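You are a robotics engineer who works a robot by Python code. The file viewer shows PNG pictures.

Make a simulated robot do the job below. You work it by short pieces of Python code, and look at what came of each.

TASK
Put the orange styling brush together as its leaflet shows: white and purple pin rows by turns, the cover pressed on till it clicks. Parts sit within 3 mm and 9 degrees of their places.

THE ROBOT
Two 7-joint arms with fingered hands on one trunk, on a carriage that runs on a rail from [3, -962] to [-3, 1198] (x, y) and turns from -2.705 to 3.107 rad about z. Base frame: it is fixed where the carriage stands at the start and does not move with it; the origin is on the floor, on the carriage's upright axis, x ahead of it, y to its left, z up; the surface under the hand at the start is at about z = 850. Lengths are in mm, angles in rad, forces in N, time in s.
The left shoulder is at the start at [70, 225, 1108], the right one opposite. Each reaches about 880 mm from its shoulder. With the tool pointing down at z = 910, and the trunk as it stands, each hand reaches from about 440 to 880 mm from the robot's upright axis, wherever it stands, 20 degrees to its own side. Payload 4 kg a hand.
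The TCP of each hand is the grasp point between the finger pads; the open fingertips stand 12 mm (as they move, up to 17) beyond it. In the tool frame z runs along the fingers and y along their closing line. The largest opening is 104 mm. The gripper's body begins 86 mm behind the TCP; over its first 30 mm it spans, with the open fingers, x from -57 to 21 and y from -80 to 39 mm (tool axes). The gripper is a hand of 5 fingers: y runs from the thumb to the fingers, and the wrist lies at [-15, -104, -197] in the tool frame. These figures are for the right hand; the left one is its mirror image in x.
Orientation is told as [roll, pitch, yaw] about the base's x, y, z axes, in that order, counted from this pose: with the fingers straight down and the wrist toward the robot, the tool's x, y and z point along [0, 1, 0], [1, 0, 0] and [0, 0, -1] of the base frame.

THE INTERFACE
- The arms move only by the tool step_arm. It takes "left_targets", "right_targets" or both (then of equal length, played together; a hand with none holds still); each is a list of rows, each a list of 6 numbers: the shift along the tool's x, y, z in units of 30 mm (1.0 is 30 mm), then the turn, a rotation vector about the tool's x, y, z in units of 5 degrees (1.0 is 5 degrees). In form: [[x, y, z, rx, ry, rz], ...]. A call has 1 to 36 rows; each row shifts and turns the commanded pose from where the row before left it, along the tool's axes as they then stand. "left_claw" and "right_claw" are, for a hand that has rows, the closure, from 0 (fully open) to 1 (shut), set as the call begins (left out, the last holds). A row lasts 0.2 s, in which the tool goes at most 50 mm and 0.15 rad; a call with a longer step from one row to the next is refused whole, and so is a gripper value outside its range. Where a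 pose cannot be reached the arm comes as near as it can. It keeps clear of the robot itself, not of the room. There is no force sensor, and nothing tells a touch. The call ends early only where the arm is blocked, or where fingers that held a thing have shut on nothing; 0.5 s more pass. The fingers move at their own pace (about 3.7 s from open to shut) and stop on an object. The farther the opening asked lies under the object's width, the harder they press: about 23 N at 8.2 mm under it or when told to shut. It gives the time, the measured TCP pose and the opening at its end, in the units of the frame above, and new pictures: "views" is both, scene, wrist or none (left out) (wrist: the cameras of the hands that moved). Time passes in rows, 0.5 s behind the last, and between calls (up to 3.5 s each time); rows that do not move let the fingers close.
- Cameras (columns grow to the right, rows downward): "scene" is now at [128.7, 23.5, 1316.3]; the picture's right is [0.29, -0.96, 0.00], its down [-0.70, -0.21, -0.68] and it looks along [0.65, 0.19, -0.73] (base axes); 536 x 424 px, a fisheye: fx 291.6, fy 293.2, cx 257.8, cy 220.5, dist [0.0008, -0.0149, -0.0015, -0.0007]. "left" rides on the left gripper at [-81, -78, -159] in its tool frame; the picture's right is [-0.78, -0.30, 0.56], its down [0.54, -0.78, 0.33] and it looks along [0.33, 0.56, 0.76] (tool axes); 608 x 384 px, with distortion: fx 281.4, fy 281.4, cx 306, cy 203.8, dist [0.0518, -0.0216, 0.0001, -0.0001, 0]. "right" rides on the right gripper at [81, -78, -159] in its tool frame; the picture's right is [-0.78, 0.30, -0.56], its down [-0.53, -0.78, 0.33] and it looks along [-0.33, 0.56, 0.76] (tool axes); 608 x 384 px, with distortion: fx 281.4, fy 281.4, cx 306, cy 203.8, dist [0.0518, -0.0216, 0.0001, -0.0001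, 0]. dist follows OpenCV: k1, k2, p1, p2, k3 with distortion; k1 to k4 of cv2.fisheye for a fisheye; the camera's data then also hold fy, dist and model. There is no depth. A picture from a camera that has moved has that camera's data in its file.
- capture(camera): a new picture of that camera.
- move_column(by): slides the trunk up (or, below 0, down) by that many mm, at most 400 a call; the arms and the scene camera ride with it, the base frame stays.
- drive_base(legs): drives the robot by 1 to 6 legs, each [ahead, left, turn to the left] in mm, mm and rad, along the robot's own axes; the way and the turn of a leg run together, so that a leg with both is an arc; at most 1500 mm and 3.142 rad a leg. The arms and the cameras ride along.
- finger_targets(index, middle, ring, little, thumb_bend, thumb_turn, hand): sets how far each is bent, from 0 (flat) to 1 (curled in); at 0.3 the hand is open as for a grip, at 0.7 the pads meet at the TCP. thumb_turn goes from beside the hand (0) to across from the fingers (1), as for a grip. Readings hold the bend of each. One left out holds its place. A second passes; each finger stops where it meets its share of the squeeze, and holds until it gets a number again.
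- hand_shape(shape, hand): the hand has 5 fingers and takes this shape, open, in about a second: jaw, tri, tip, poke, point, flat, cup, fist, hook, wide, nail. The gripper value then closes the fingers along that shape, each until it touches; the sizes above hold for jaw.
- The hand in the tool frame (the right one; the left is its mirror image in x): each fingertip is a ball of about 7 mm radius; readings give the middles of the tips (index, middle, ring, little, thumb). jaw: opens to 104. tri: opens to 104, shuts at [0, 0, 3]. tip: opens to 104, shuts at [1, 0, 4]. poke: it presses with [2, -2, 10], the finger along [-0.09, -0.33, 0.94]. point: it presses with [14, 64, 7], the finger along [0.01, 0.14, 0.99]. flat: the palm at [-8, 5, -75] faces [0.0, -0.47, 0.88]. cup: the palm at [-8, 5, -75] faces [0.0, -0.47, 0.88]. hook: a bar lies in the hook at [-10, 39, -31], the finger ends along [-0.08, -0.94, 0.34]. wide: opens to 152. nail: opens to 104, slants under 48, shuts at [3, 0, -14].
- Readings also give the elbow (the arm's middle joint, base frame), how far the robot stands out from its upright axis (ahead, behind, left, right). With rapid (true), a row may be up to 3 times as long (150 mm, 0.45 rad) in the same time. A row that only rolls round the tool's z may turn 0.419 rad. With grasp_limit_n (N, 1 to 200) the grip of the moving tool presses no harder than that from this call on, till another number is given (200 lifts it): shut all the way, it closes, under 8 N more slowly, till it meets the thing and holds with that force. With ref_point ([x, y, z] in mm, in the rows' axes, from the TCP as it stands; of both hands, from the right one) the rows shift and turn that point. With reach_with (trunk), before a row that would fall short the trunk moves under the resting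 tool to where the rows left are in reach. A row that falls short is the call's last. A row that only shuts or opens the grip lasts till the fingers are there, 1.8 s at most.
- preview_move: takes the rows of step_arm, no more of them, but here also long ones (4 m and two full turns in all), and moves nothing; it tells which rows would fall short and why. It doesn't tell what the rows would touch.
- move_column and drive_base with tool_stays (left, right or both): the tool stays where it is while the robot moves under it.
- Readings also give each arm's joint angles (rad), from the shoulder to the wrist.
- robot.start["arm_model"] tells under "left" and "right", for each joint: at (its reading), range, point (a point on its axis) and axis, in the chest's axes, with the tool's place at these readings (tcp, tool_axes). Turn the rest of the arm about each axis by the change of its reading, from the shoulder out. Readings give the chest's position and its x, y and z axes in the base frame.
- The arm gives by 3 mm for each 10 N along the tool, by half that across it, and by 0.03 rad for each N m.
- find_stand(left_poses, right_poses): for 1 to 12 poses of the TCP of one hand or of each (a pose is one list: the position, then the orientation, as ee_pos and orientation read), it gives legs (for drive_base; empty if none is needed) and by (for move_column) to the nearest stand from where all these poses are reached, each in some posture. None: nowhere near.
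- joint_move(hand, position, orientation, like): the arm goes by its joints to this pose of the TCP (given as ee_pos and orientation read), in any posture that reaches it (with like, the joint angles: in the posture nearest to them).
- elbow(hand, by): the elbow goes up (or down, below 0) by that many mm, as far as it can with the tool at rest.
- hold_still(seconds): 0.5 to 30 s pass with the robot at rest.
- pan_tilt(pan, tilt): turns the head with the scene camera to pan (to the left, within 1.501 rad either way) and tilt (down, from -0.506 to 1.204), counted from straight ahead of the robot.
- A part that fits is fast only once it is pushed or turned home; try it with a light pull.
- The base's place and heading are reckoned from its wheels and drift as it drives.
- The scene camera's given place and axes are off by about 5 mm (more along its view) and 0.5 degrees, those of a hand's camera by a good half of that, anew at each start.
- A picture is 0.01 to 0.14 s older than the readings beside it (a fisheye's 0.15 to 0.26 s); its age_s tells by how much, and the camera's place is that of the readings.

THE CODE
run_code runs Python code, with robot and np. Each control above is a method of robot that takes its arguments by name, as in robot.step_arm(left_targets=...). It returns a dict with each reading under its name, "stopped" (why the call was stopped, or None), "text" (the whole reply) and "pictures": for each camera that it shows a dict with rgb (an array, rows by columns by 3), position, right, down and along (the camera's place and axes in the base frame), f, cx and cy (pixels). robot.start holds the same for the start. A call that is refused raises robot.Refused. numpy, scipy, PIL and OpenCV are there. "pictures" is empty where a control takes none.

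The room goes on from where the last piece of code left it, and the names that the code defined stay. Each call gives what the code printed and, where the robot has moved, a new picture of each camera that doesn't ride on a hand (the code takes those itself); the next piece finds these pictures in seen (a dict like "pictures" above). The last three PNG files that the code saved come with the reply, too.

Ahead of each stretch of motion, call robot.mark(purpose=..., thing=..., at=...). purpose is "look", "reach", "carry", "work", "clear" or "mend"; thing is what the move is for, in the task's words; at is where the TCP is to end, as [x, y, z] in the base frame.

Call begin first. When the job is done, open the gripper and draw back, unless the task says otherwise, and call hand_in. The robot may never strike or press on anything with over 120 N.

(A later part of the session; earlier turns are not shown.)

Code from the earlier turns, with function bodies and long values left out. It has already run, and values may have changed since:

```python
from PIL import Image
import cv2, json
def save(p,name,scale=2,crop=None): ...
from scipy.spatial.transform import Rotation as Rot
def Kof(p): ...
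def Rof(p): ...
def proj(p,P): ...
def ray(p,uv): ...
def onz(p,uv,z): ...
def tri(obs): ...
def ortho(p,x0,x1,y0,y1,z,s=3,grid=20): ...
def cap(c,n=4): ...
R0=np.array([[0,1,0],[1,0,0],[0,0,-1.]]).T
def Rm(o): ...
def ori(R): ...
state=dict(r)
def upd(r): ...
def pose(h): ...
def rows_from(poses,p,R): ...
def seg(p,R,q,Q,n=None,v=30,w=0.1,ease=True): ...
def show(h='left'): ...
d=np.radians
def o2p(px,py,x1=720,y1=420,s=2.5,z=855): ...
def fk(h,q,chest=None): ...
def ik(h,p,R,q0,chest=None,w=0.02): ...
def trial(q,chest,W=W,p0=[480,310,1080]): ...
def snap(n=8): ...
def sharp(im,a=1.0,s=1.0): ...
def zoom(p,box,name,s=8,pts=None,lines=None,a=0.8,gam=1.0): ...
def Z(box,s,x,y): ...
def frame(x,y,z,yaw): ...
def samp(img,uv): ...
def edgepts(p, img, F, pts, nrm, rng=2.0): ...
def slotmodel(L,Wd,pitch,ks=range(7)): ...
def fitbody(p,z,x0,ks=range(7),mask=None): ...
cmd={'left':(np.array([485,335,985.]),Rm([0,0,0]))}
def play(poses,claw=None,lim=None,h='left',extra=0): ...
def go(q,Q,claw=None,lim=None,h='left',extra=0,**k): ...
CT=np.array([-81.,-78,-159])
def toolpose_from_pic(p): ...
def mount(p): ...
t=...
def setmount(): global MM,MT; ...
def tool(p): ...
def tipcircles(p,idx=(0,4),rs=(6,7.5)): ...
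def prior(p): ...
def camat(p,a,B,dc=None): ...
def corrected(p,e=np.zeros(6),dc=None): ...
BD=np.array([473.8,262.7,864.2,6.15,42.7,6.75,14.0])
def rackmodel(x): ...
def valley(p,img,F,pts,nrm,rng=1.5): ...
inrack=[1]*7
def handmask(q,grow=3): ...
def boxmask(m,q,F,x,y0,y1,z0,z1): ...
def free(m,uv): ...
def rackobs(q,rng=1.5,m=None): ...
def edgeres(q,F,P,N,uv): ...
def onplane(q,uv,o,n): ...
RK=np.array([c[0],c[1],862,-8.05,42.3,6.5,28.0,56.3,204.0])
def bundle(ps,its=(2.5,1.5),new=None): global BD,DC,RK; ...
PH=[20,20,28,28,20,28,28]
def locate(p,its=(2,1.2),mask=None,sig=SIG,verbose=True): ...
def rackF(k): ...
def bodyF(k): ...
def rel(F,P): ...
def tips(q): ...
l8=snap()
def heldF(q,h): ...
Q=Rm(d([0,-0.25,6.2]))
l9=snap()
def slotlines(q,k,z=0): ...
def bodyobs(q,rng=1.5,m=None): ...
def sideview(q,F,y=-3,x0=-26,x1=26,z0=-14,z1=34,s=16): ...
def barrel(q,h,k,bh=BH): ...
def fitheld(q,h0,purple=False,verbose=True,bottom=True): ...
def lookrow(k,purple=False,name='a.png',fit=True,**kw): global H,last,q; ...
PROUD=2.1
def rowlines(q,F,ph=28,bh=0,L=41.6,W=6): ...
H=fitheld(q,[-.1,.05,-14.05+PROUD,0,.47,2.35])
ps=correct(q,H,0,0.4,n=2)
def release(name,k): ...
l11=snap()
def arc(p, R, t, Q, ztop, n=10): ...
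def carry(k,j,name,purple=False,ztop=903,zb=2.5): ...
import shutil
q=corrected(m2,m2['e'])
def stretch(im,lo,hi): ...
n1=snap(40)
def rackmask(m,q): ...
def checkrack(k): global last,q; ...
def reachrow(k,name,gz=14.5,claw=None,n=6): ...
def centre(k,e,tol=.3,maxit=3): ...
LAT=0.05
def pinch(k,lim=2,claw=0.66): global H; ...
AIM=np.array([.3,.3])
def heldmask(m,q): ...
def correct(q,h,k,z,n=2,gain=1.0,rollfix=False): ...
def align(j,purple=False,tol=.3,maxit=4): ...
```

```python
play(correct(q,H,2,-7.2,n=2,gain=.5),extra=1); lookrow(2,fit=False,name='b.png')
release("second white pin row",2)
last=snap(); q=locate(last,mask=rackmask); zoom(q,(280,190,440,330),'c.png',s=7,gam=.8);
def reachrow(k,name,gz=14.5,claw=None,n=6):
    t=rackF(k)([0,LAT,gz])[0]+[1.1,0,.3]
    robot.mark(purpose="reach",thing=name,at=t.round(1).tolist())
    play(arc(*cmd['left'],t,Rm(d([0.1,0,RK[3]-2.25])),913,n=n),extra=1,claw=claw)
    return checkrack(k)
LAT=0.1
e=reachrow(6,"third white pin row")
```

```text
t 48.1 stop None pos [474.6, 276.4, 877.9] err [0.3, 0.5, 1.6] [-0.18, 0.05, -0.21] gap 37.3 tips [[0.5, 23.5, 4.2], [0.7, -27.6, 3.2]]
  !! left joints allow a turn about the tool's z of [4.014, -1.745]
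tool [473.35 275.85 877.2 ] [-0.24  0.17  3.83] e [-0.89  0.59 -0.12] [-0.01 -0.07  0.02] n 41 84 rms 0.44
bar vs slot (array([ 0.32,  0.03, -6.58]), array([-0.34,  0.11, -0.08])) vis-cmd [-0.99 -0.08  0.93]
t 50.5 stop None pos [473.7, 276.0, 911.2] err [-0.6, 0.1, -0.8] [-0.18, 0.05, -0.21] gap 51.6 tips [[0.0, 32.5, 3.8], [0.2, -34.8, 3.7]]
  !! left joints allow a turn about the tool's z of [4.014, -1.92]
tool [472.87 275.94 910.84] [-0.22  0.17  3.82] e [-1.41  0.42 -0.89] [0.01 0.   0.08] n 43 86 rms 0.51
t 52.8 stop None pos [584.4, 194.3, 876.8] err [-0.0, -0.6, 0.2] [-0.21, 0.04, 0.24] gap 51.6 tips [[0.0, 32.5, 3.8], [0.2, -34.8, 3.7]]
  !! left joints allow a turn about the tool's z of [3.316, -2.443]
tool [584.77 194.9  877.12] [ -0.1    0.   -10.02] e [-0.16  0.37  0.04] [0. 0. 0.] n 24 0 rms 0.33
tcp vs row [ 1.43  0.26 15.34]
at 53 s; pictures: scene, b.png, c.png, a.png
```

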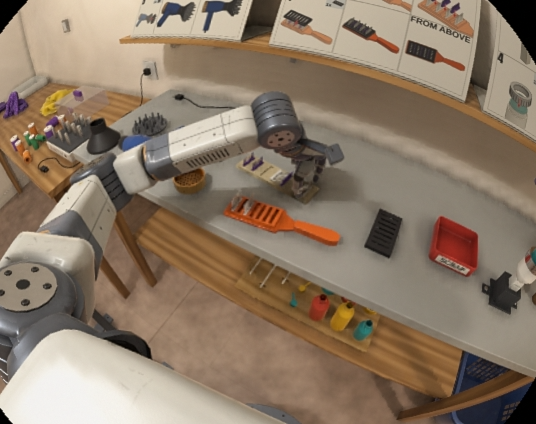

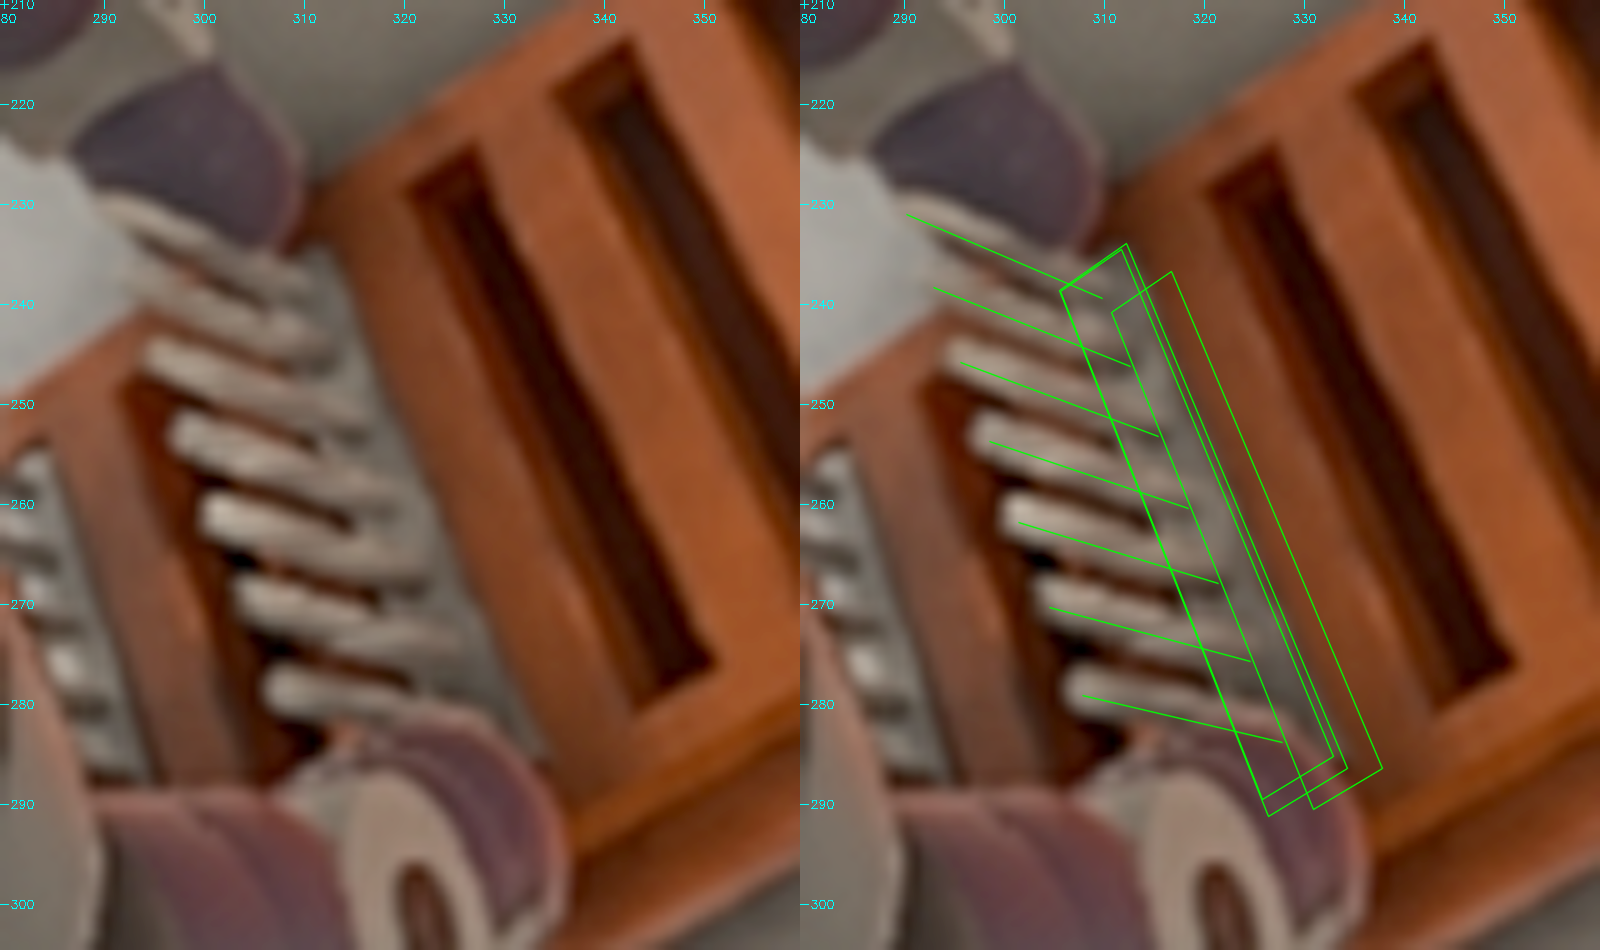

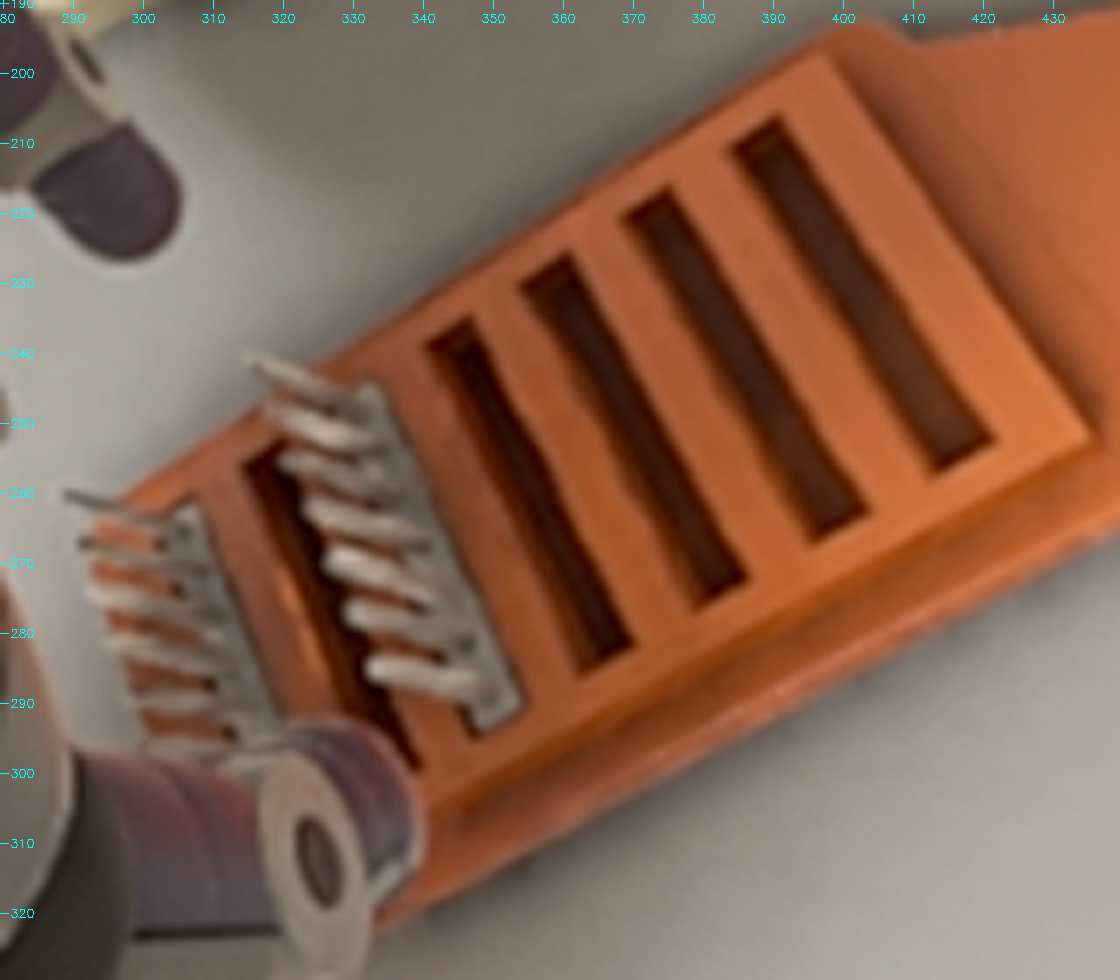

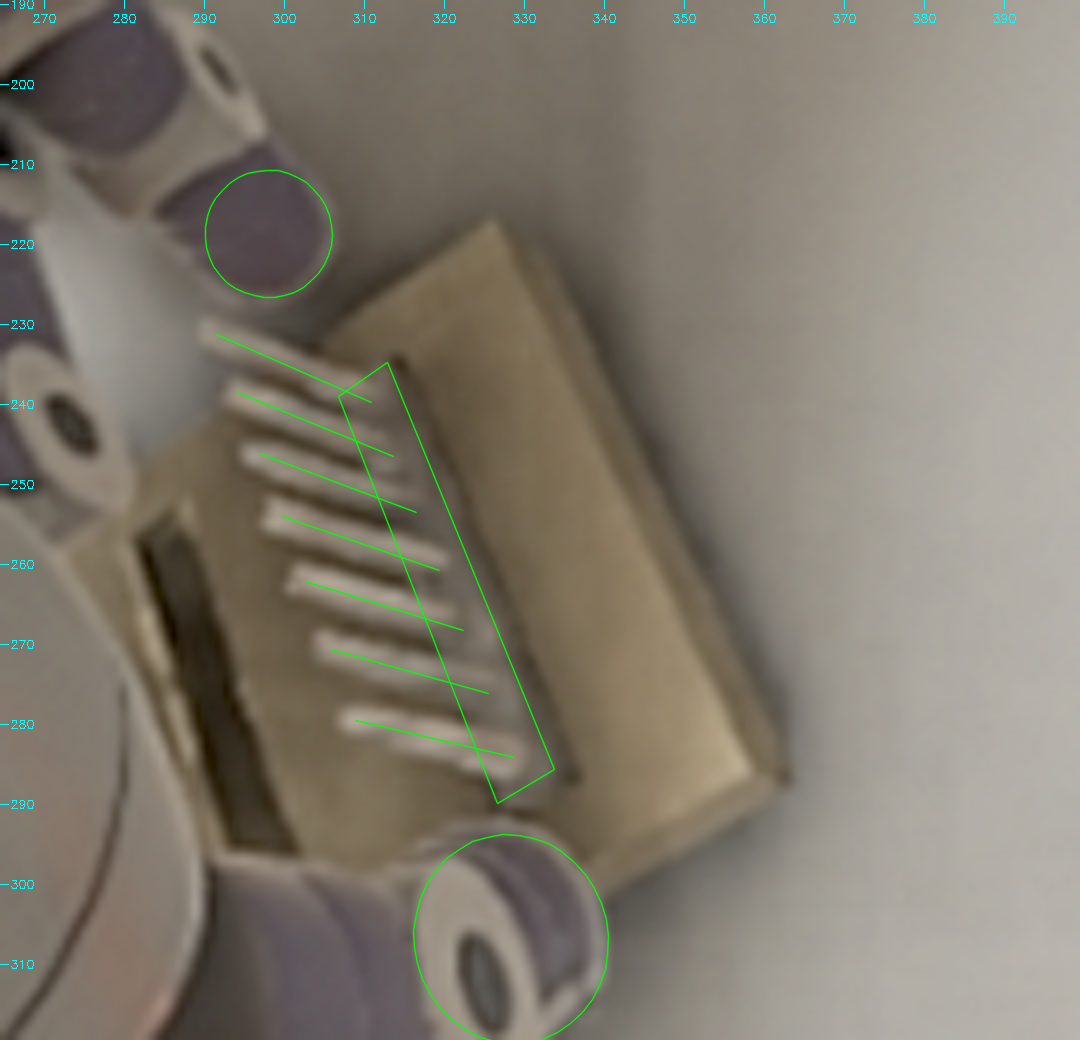

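```python
pinch(6); shutil.copy('a.png','b.png')
assert state['stopped'] is None and 35.8<state['left_finger_gap']<41
H[0]=-1.1
carry(6,4,"third white pin row")
```

```text
t 54.2 stop None pos [584.3, 194.3, 877.1] err [-0.1, -0.6, 0.5] [-0.23, -0.07, 0.24] gap 34.1 tips [[-0.2, 23.5, 4.1], [-0.1, -27.3, 2.9]]
  !! left joints allow a turn about the tool's z of [3.316, -2.443]
tool [584.8  194.91 877.41] [ -0.1   -0.04 -10.02] e [-0.06  0.37  0.09] [0. 0. 0.] n 13 0 rms 0.33
tcp vs row [ 1.46  0.27 15.63]
H [ -0.73  -0.27 -13.53   0.1    0.04   2.01]
Traceback (most recent call last):
  File "code49", line 3, in <module>
    assert state['stopped'] is None and 35.8<state['left_finger_gap']<41
           ^^^^^^^^^^^^^^^^^^^^^^^^^^^^^^^^^^^^^^^^^^^^^^^^^^^^^^^^^^^^^
AssertionError
at 54 s; pictures: scene, a.png, b.png
```

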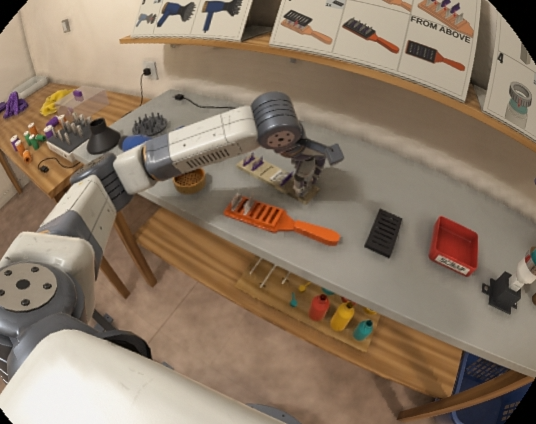

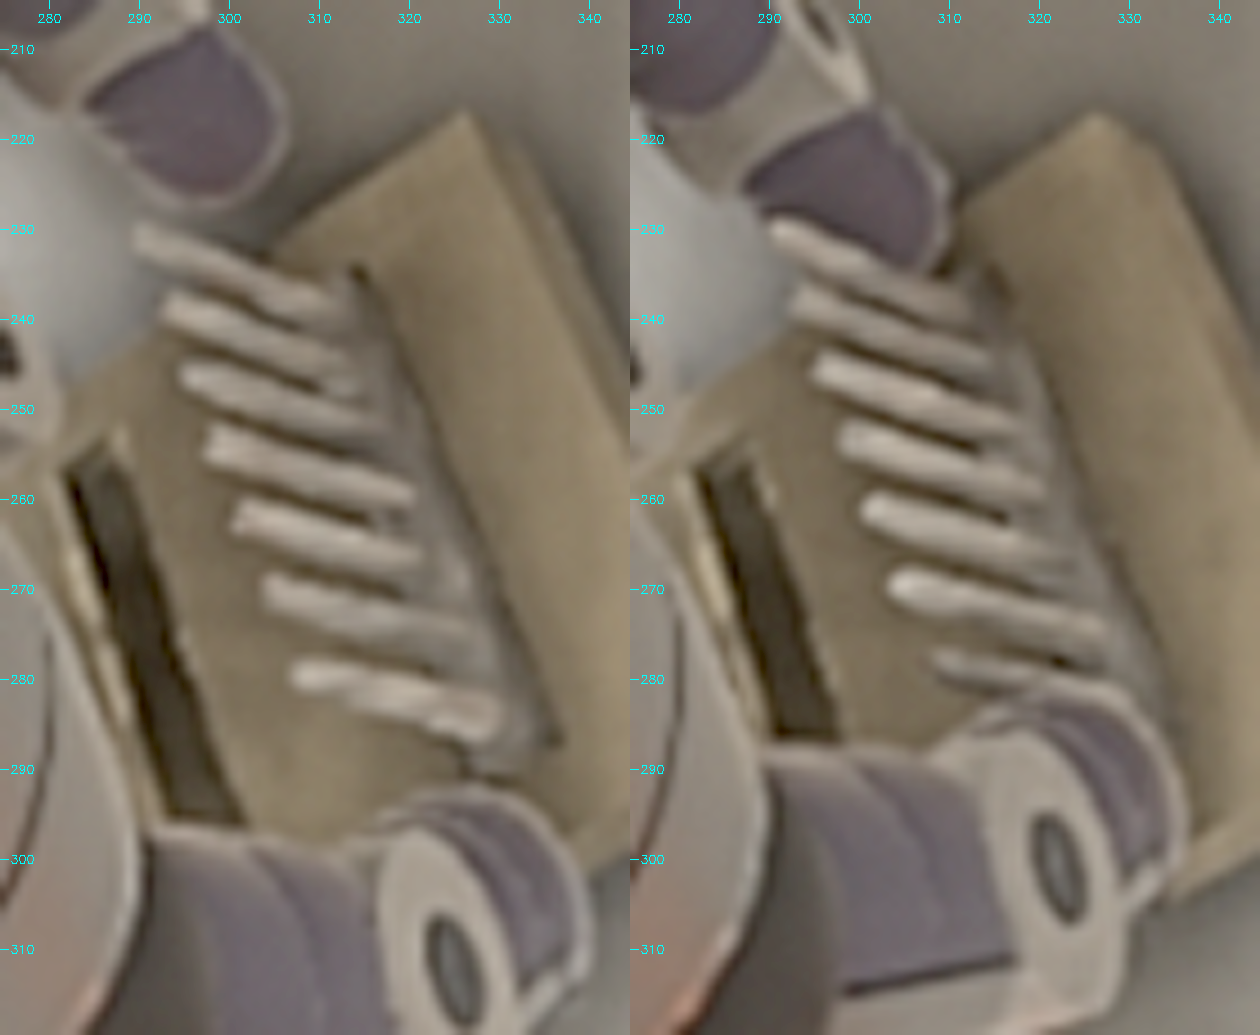

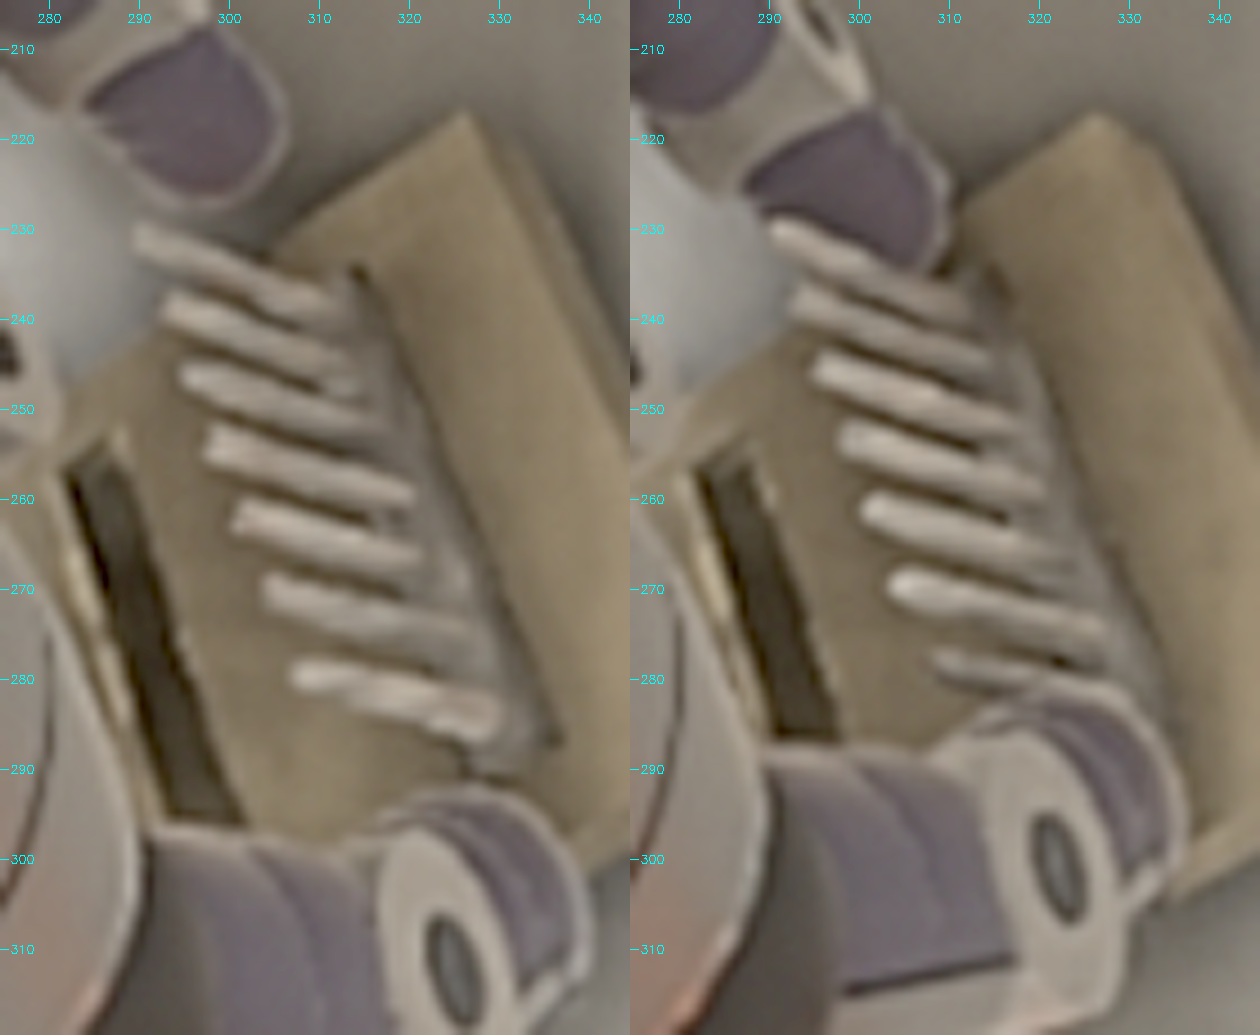

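```python
H[0]=-1.1
carry(6,4,"third white pin row")
```

```text
t 56.8 stop None pos [478.5, 248.1, 888.5] err [1.5, -0.1, 1.0] [0.04, 0.17, -0.13] gap 34.5 tips [[-0.2, 23.5, 4.1], [-0.1, -27.3, 2.9]]
  !! left joints allow a turn about the tool's z of [4.014, -1.745]
tool [477.18 249.16 888.54] [0.03 0.13 4.16] e [-1.1   0.32  0.03] [-0.01 -0.05  0.04] n 25 42 rms 0.44
held [ -1.51  -0.04 -13.53   0.1    0.04   1.98] res [-0.   0.1 -0.1  0.3 -0.1  0.  -0.1  0.1 -0.1  0.1  0.1 -0.1]
bar vs slot (array([0.77, 1.15, 3.69]), array([ 0.14,  0.17, -0.07])) vis-cmd [0.14 0.95 0.99]
at 57 s; pictures: scene, a.png
```

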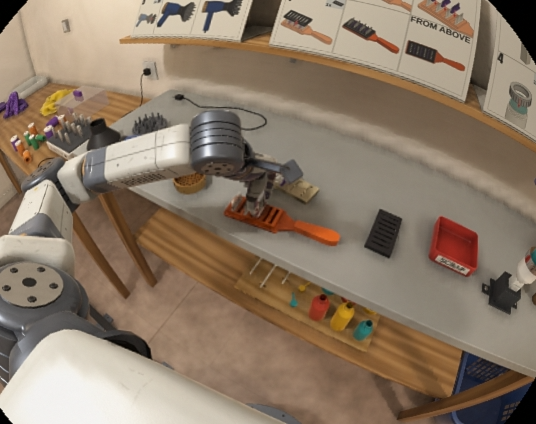

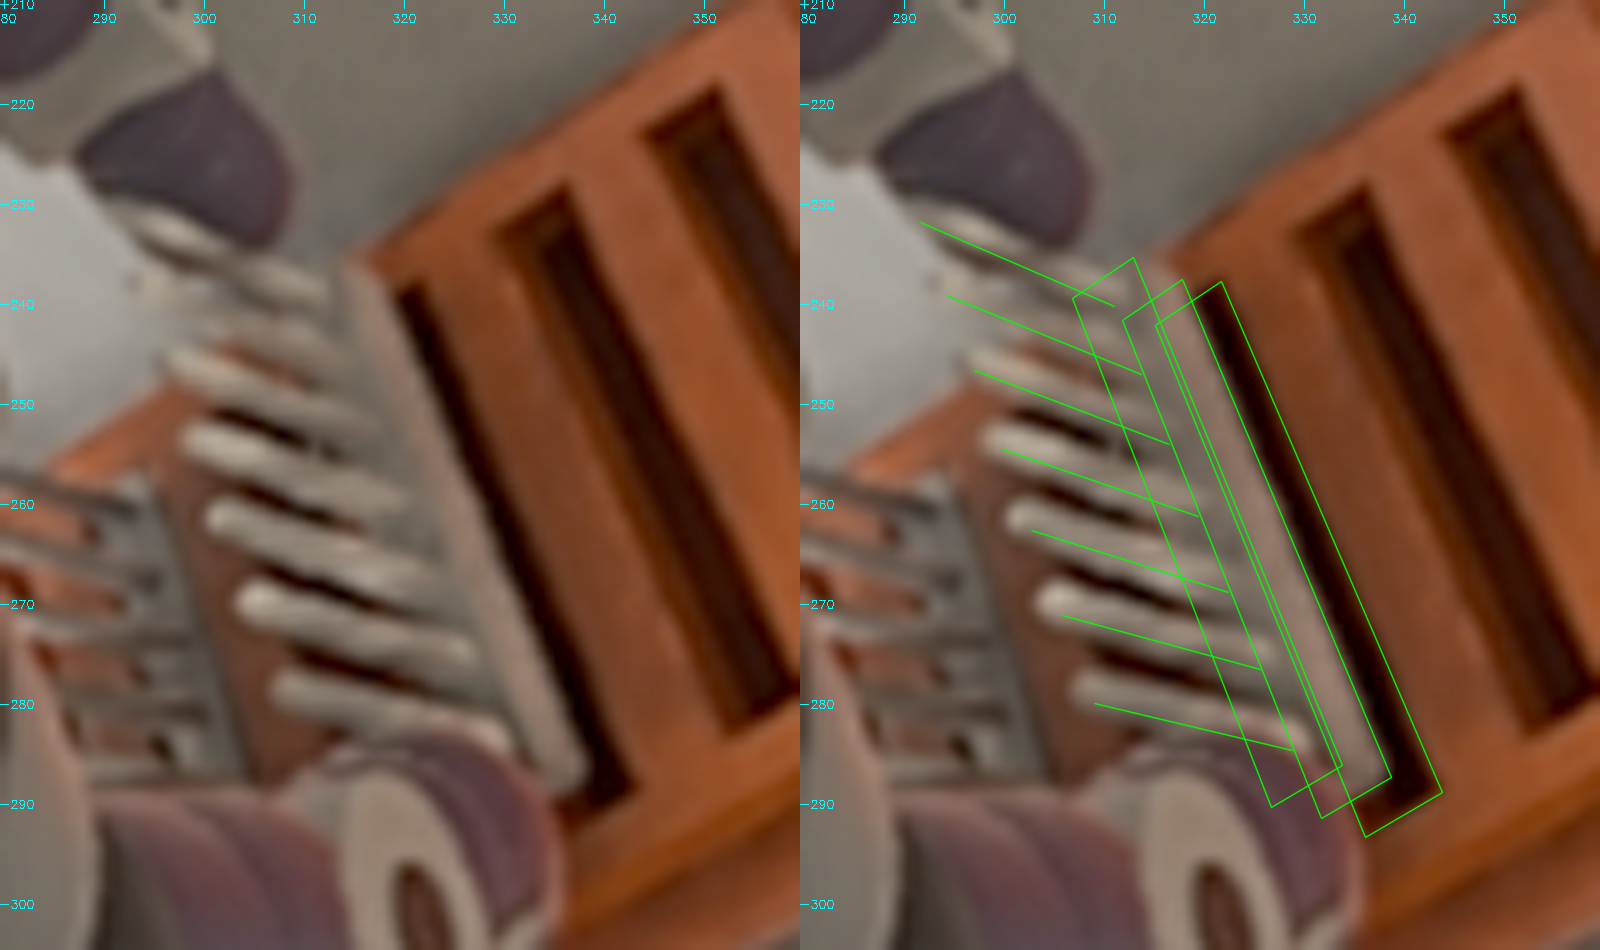

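```python
H[0]=-1.4
if align(4):
    play(correct(q,H,4,-3.0,n=2,gain=.5),extra=1); lookrow(4,fit=False)
```

```text
t 57.5 stop None pos [477.5, 248.2, 884.1] err [0.9, 0.8, 0.2] [0.04, 0.17, -0.13] gap 34.4 tips [[0.0, 25.1, 4.8], [-0.1, -27.3, 2.9]]
  !! left joints allow a turn about the tool's z of [4.014, -1.745]
tool [475.94 248.5  884.88] [0.04 0.11 4.08] e [-1.45  0.08 -0.02] [-0.01 -0.06  0.03] n 25 36 rms 0.55
bar vs slot (array([-0.42,  0.63,  0.04]), array([ 0.15,  0.14, -0.15])) vis-cmd [-0.68  1.05  1.02]
t 58.2 stop None pos [477.5, 247.3, 884.7] err [0.2, 0.1, 0.9] [0.04, 0.17, -0.13] gap 34.4 tips [[0.0, 25.1, 4.8], [-0.1, -27.3, 2.9]]
  !! left joints allow a turn about the tool's z of [4.014, -1.745]
tool [476.56 248.01 884.92] [0.06 0.11 4.15] e [-0.89  0.62  0.27] [-0.01 -0.07  0.05] n 25 36 rms 0.48
bar vs slot (array([0.15, 0.08, 0.07]), array([ 0.16,  0.15, -0.08])) vis-cmd [-0.7   0.77  1.1 ]
t 59.0 stop None pos [477.4, 249.7, 881.7] err [0.1, 2.3, 1.0] [0.04, 0.17, -0.13] gap 34.4 tips [[0.0, 25.1, 4.8], [-0.1, -27.3, 2.9]]
  !! left joints allow a turn about the tool's z of [4.014, -1.745]
tool [476.12 248.61 882.13] [-0.02  0.09  4.1 ] e [-1.11 -0.17  0.04] [-0.02 -0.08  0.04] n 25 36 rms 0.52
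bar vs slot (array([-0.22,  0.7 , -2.71]), array([ 0.08,  0.13, -0.13])) vis-cmd [-1.2   1.26  1.39]
at 59 s; pictures: scene, a.png
```

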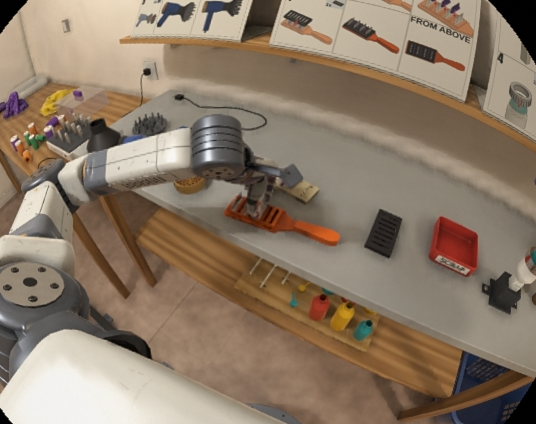

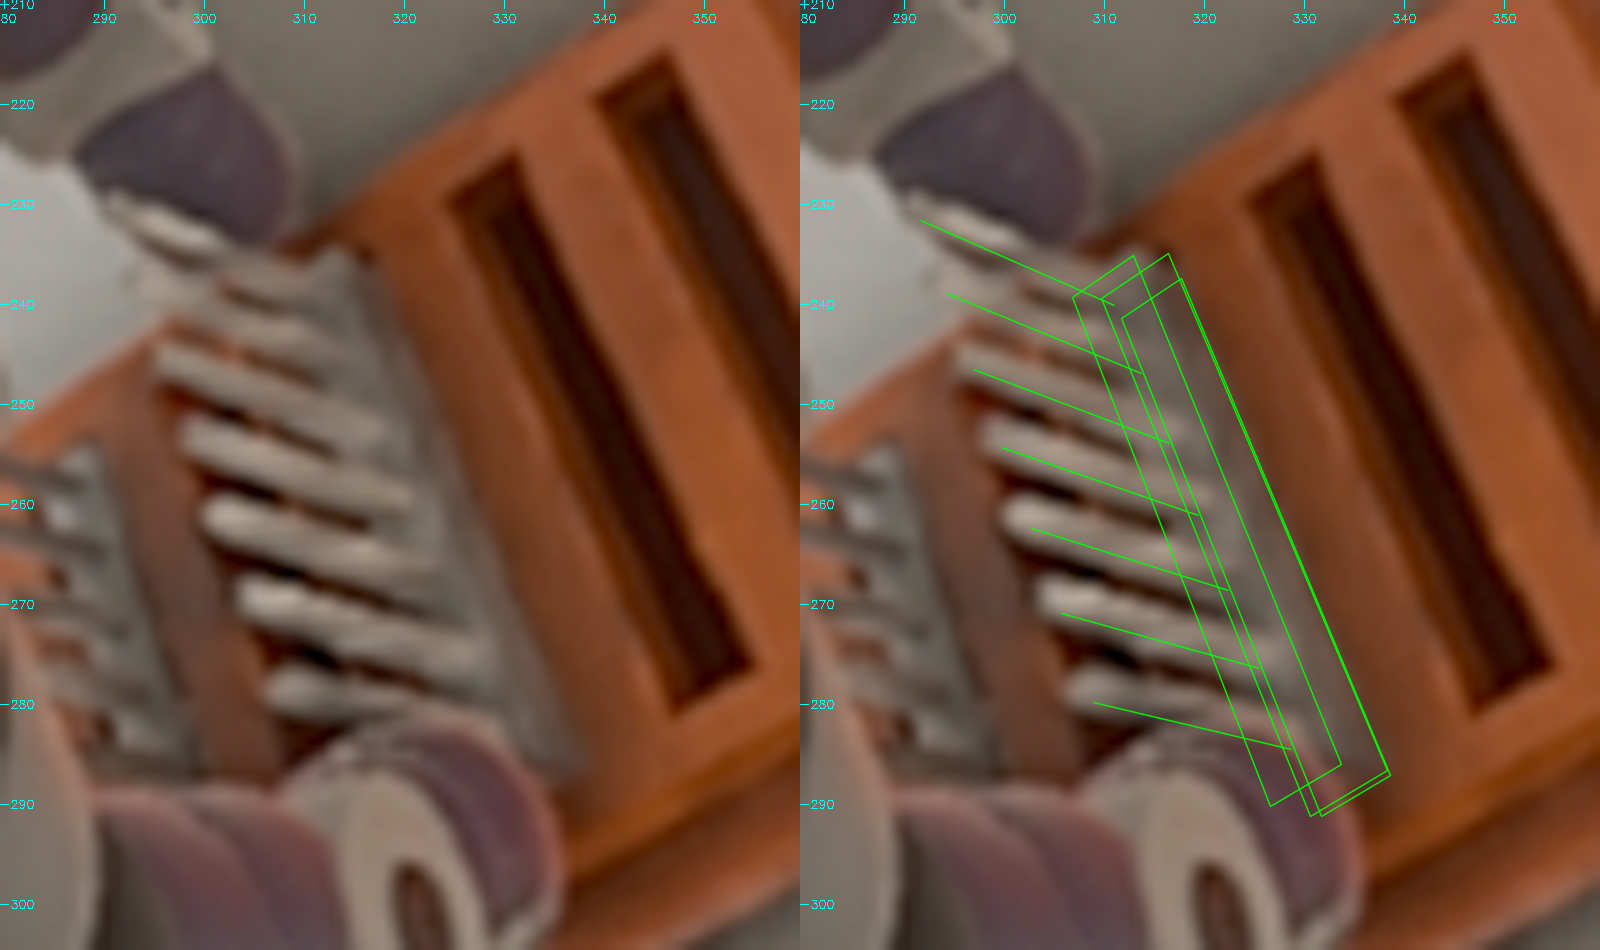

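```python
play(correct(q,H,4,-7.0,n=2,gain=.5),extra=1); lookrow(4,fit=False,name='b.png')
release("third white pin row",4)
l12=last=snap(12); q=locate(last,mask=rackmask); zoom(q,(260,190,420,330),'c.png',s=7,gam=.8);
zoom(q,(220,90,370,210),'a.png',s=8,gam=.8);
```

```text
t 59.6 stop None pos [477.9, 247.0, 878.2] err [0.3, -0.2, 1.7] [0.05, 0.06, -0.13] gap 34.5 tips [[0.0, 25.1, 4.8], [-0.1, -27.3, 2.9]]
  !! left joints allow a turn about the tool's z of [4.014, -1.745]
tool [476.51 247.52 878.26] [0.04 0.04 4.17] e [-1.33 -0.   -0.03] [-0.02 -0.08  0.04] n 25 36 rms 0.62
bar vs slot (array([ 0.07, -0.41, -6.59]), array([ 0.14,  0.08, -0.07])) vis-cmd [-1.1   0.34  1.8 ]
t 62.0 stop None pos [477.9, 246.6, 913.4] err [0.3, -0.6, 1.4] [0.04, 0.17, -0.13] gap 52.0 tips [[-0.1, 33.7, 4.3], [0.0, -34.3, 3.7]]
  !! left joints allow a turn about the tool's z of [4.014, -1.745]
tool [477.39 246.84 912.9 ] [0.08 0.17 4.17] e [-0.21  0.66 -0.23] [0.02 0.01 0.05] n 16 25 rms 0.53
at 62 s; pictures: scene, b.png, c.png, a.png
```

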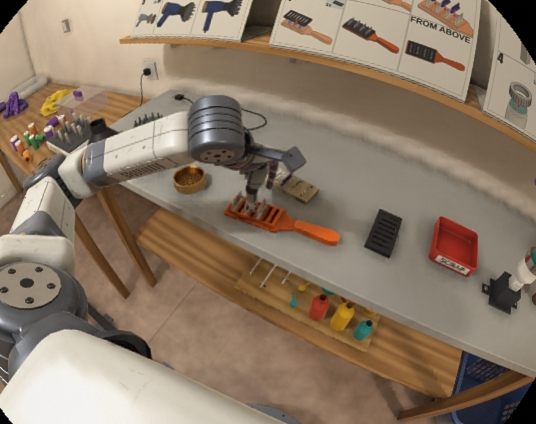

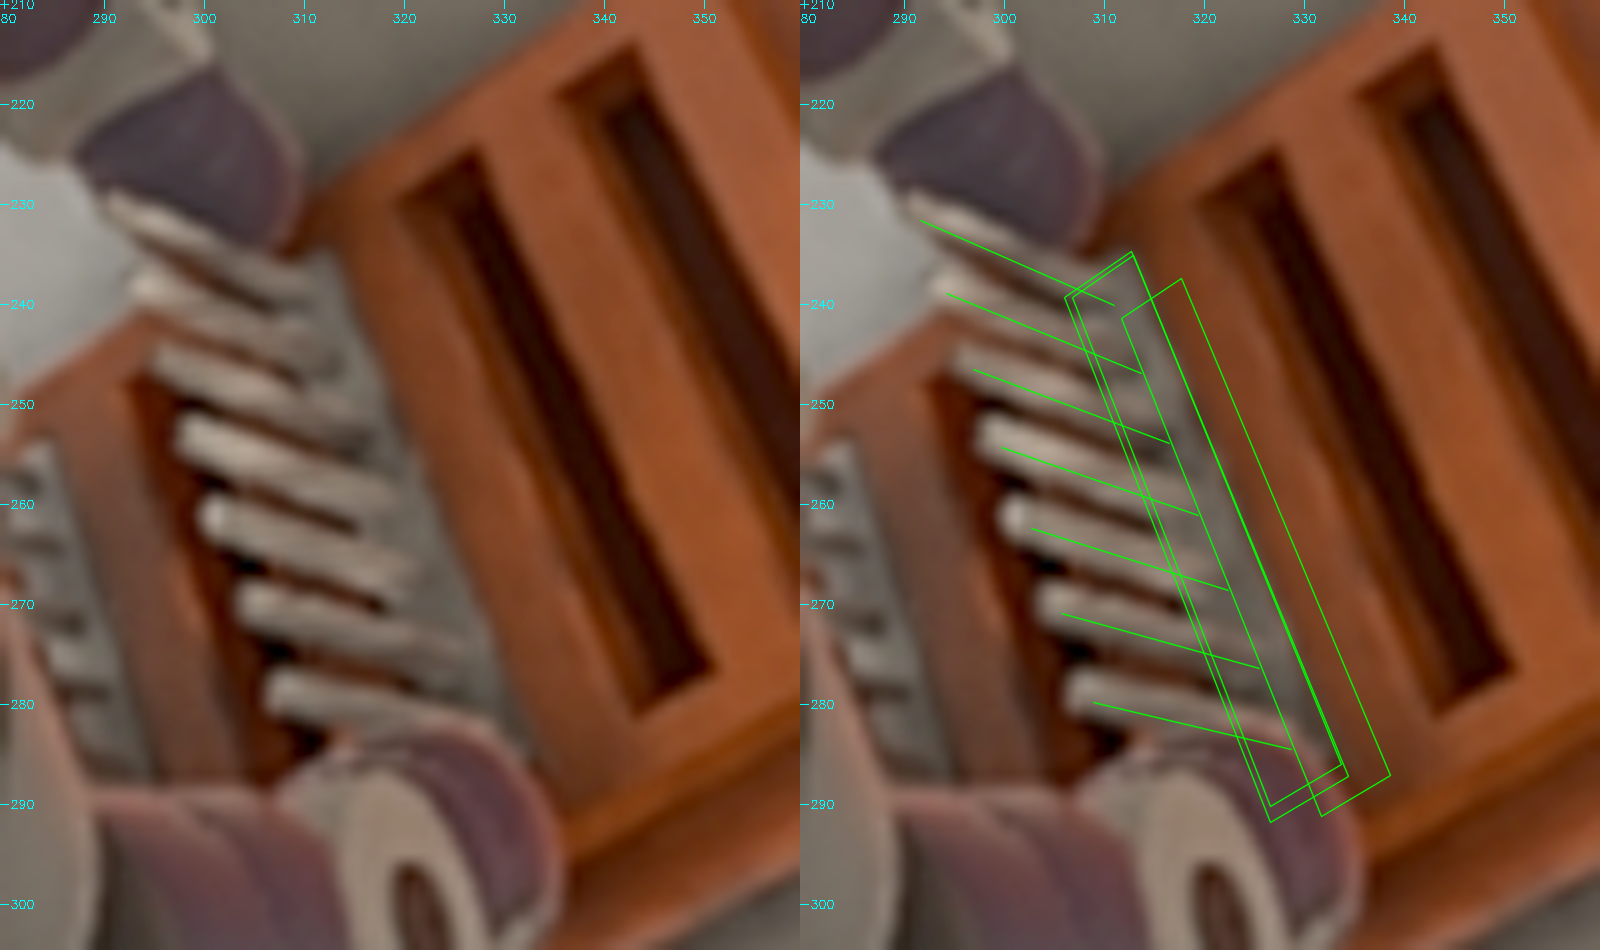

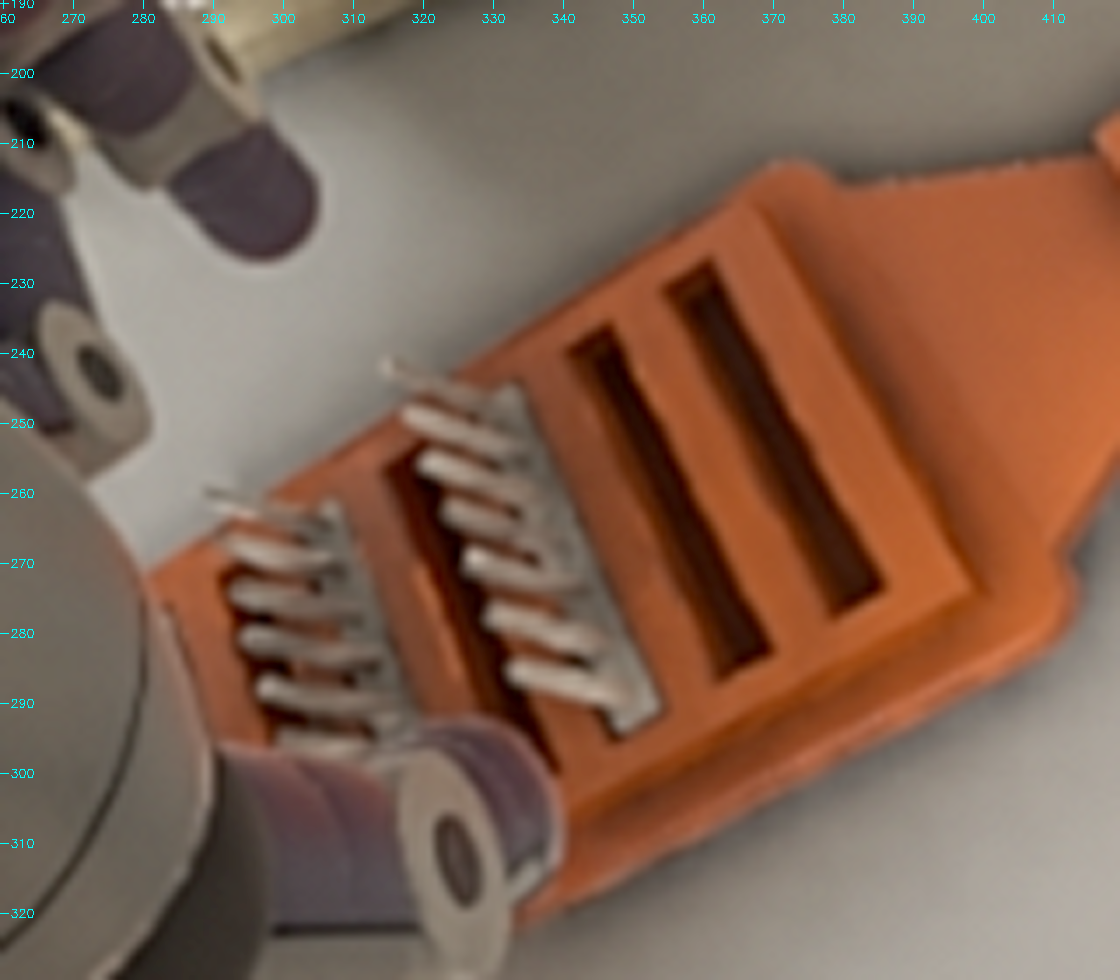

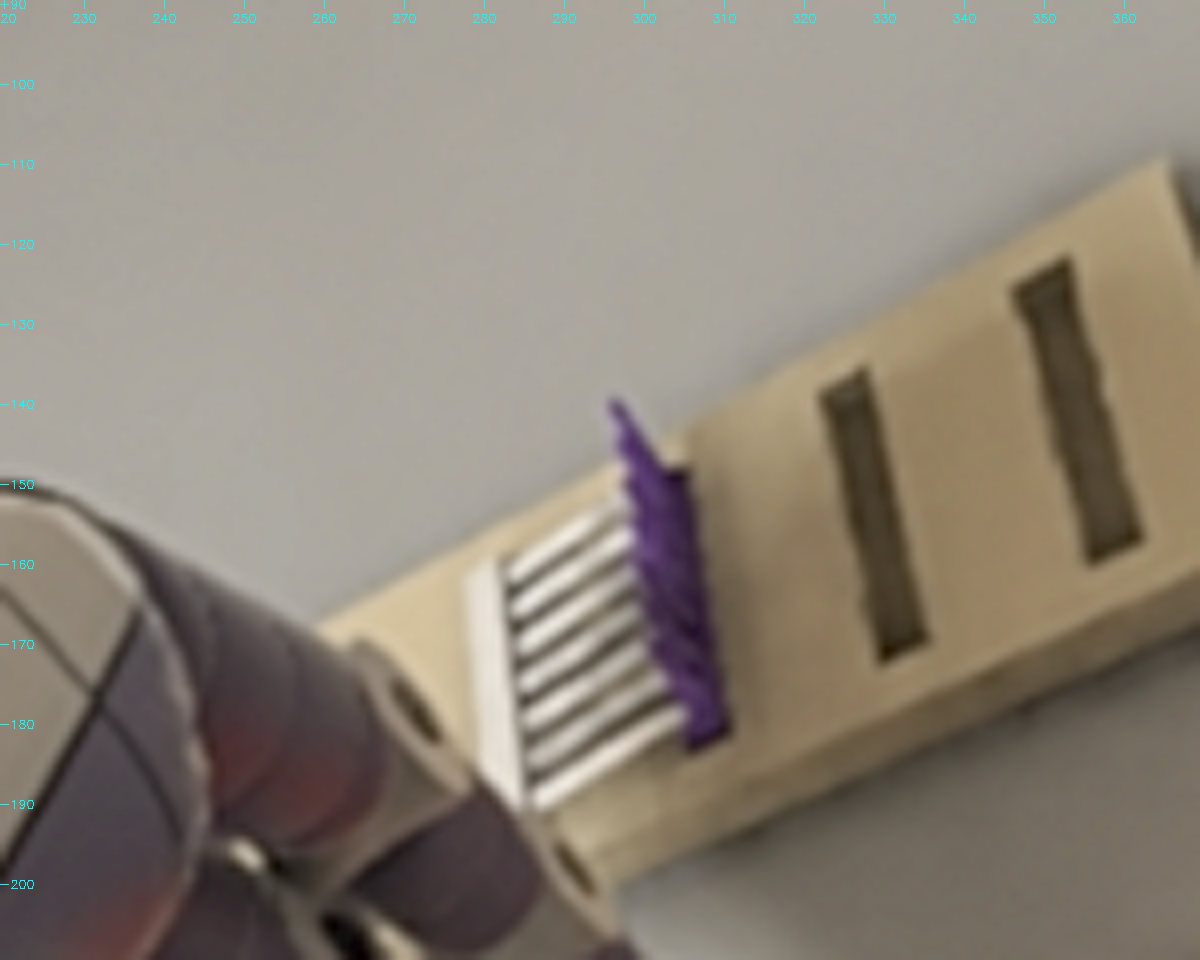

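```python
BM=np.array([-1.0,-.3,-14.8])
def nailpose(c,roll,yaw):
    R=Rm(d([roll,0,yaw])); return np.array(c,float)-R@BM,R
Wp=[nailpose(rackF(3)([-1.1,-5.3,45])[0],45,RK[3]),nailpose(rackF(3)([-1.1,-5.3,9])[0],45,RK[3]),nailpose(rackF(3)([-1.1,-2,55])[0],45,RK[3]),nailpose([580,180,925],0,RK[3]),nailpose([575,90,900],-38,RK[3]),nailpose([575,90,860],-38,RK[3])]
print(robot.preview_move(left_targets=rows_from(Wp,*cmd['left']))['text'])
qq=np.array(state['left_joint angles']); p,R=cmd['left']
for a,B in Wp:
    for pp,RR in seg(p,R,a,B,n=6,ease=False): qq,e=ik('left',pp,RR,qq)
    p,R=a,B; pts=fk('left',qq)[2]; print(a.round(),qq.round(2),round(e,3),'elbow',pts[3].round(),'wrist',pts[5].round(),'cam',(a+B@CT).round())
# table height from the rack's lower edge and the body's outline
q9=corrected(l9,l9['e'])
for qq_,nm in ((q9,'l9'),(corrected(l12,l12['e']),'l12'),(corrected(l11,l11['e']),'l11')):
    F=frame(*RK[:4]); zs=np.arange(-18,3,.2); im=qq_['rgb'].astype(float); ch=(im[:,:,0]-im[:,:,2])/(im.sum(2))
    v=np.array([samp(ch,proj(qq_,F([[-28.1,y,z] for y in np.linspace(-95,-40,30)]))).mean() for z in zs]); g=np.gradient(v)
    v2=np.array([samp(im[:,:,1],proj(qq_,F([[-28.1,y,z] for y in np.linspace(-95,-40,30)]))).mean() for z in zs]); g2=np.gradient(v2)
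    print(nm,'bottom',zs[g.argmax()].round(1),'top',zs[zs>-4][g2[zs>-4].argmax()].round(1))
```

```text
every row is in reach
left fingertips at the last pose, as now bent (base frame): [[607.0, 75.0, 845.0], [575.0, 118.0, 881.0], [575.0, 136.0, 876.0], [576.0, 150.0, 875.0], [540.0, 85.0, 846.0]]
[595. 284. 897.] [ 1.21  0.77 -1.3   1.92  0.35 -1.75  0.54] 0.0 elbow [ 313.  447. 1021.] wrist [ 474.  171. 1047.] cam [494. 127. 952.]
[595. 284. 861.] [ 1.15  0.76 -1.34  1.89  0.3  -1.7   0.59] 0.0 elbow [ 309.  446. 1007.] wrist [ 474.  171. 1011.] cam [494. 127. 916.]
[596. 287. 907.] [ 1.22  0.78 -1.29  1.92  0.37 -1.75  0.53] 0.0 elbow [ 313.  449. 1026.] wrist [ 474.  174. 1057.] cam [495. 130. 962.]
[580. 181. 910.] [ 1.08  0.78 -0.94  1.93  0.85 -1.49  0.79] 0.0 elbow [299. 452. 998.] wrist [ 479.  210. 1108.] cam [ 492.  112. 1069.]
[574.  82. 888.] [ 0.79  0.72 -0.76  1.86  1.08 -1.03  0.91] 0.0 elbow [269. 438. 932.] wrist [ 489.  228. 1034.] cam [ 502.  126. 1063.]
[574.  82. 848.] [ 0.73  0.71 -0.78  1.83  1.04 -0.95  0.87] 0.0 elbow [257. 436. 918.] wrist [489. 228. 994.] cam [ 502.  126. 1023.]
l9 bottom -11.4 top -0.2
l12 bottom -10.6 top 1.2
l11 bottom -11.6 top -0.4
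at 62 s; pictures: scene
```

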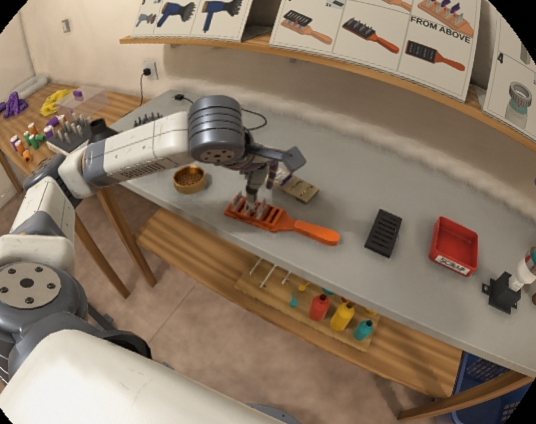

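```python
def rackobs(q,rng=1.5,m=None):
    F=frame(*RK[:4]); P,N,K=rackmodel(RK); im=q['rgb'].astype(float)
    if m is None: m=handmask(q)
    for k in range(7):
        if inrack[k]: boxmask(m,q,F,19,(3-k)*RK[6]-2,(3-k)*RK[6]+2,2,PH[k]+1)
    uv,g=valley(q,np.log(im.sum(2)+10),F,P,N,rng); ok=g>.12
    sl=np.r_[np.repeat(np.arange(7),30),[-1]*(len(P)-210)]
    for k in (0,1,4): ok[sl==k]=False
    uv2,g2=edgepts(q,im[:,:,0],F,P,-N,rng+.5); uv[K==1]=uv2[K==1]; ok[K==1]=g2[K==1]>10
    Pe=P+N*np.where(N[:,0]!=0,EOFF[0],EOFF[1])[:,None]
    uv3,g3=edgepts(q,im[:,:,0],F,Pe,N,rng); uv3=uv3-proj(q,F(Pe))+proj(q,F(P))
    v=rel(F,q['position'])-P; wall=-(v*N).sum(1)/v[:,2]
    for k in range(7):
        if not inrack[k]: s_=sl==k; uv[s_]=uv3[s_]; ok[s_]=(g3[s_]>12)&(wall[s_]<.1)
    return uv,ok&free(m,uv)
P_,N_,K_=rackmodel(RK)
for pic in (l8,n1):
    qq_=corrected(pic,pic['e']); F=frame(*RK[:4]); uv,g=edgepts(qq_,qq_['rgb'][:,:,0].astype(float),F,P_[60:90],N_[60:90],2)
    o=((rel(F,onz(qq_,uv,RK[2]))-P_[60:90])*N_[60:90]).sum(1); print(np.median(o[:12]).round(2),o[12:15].round(2),np.median(o[15:27]).round(2),o[27:].round(2))
EOFF=(.55,.4)
def handmask(q,grow=3):
    m=np.zeros((384,608),np.uint8)
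    nail=q['st']['left_shape']=='nail'
    cv2.fillPoly(m,[np.array([[0,140],[240,140],[280,170],[295,200],[288,260],[300,292],[335,300],[340,338],[330,383] if nail else [280,350],[0,383]])],1)
    for c in tipcircles(q,rs=(7,8.5)): cv2.fillPoly(m,[c.round().astype(np.int32)],1)
    return cv2.dilate(m,np.ones((grow,grow),np.uint8))
robot.mark(purpose="mend",thing="tipped white pin row",at=Wp[1][0].round(1).tolist())
upd(robot.hand_shape(shape='nail',hand='left'))
t,Q=nailpose(rackF(3)([-1.1,-5.3,28])[0],45,RK[3]); th=t+[0,0,25]
ps=seg(*cmd['left'],th,Q,n=14); ps=[(a+[0,0,12*np.sin(np.pi*(i+1)/14)],B) for i,(a,B) in enumerate(ps)]+seg(th,Q,t,Q,n=3)
play(ps,claw=0.54,extra=1)
last=n2=snap(12); q=locate(last,mask=rackmask); print(rel(rackF(3),tips(q)).round(1))
save(last,'l.png'); zoom(q,(250,180,390,340),'a.png',s=7,gam=.7,lines=tipcircles(q));
```

```text
0.55 [0.5 0.5 0.5] 0.75 [0.7 0.7 0.6]
Traceback (most recent call last):
  File "code54", line 19, in <module>
    qq_=corrected(pic,pic['e']); F=frame(*RK[:4]); uv,g=edgepts(qq_,qq_['rgb'][:,:,0].astype(float),F,P_[60:90],N_[60:90],2)
                      ~~~^^^^^
KeyError: 'e'
at 62 s; pictures: none, as the robot has not moved
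```

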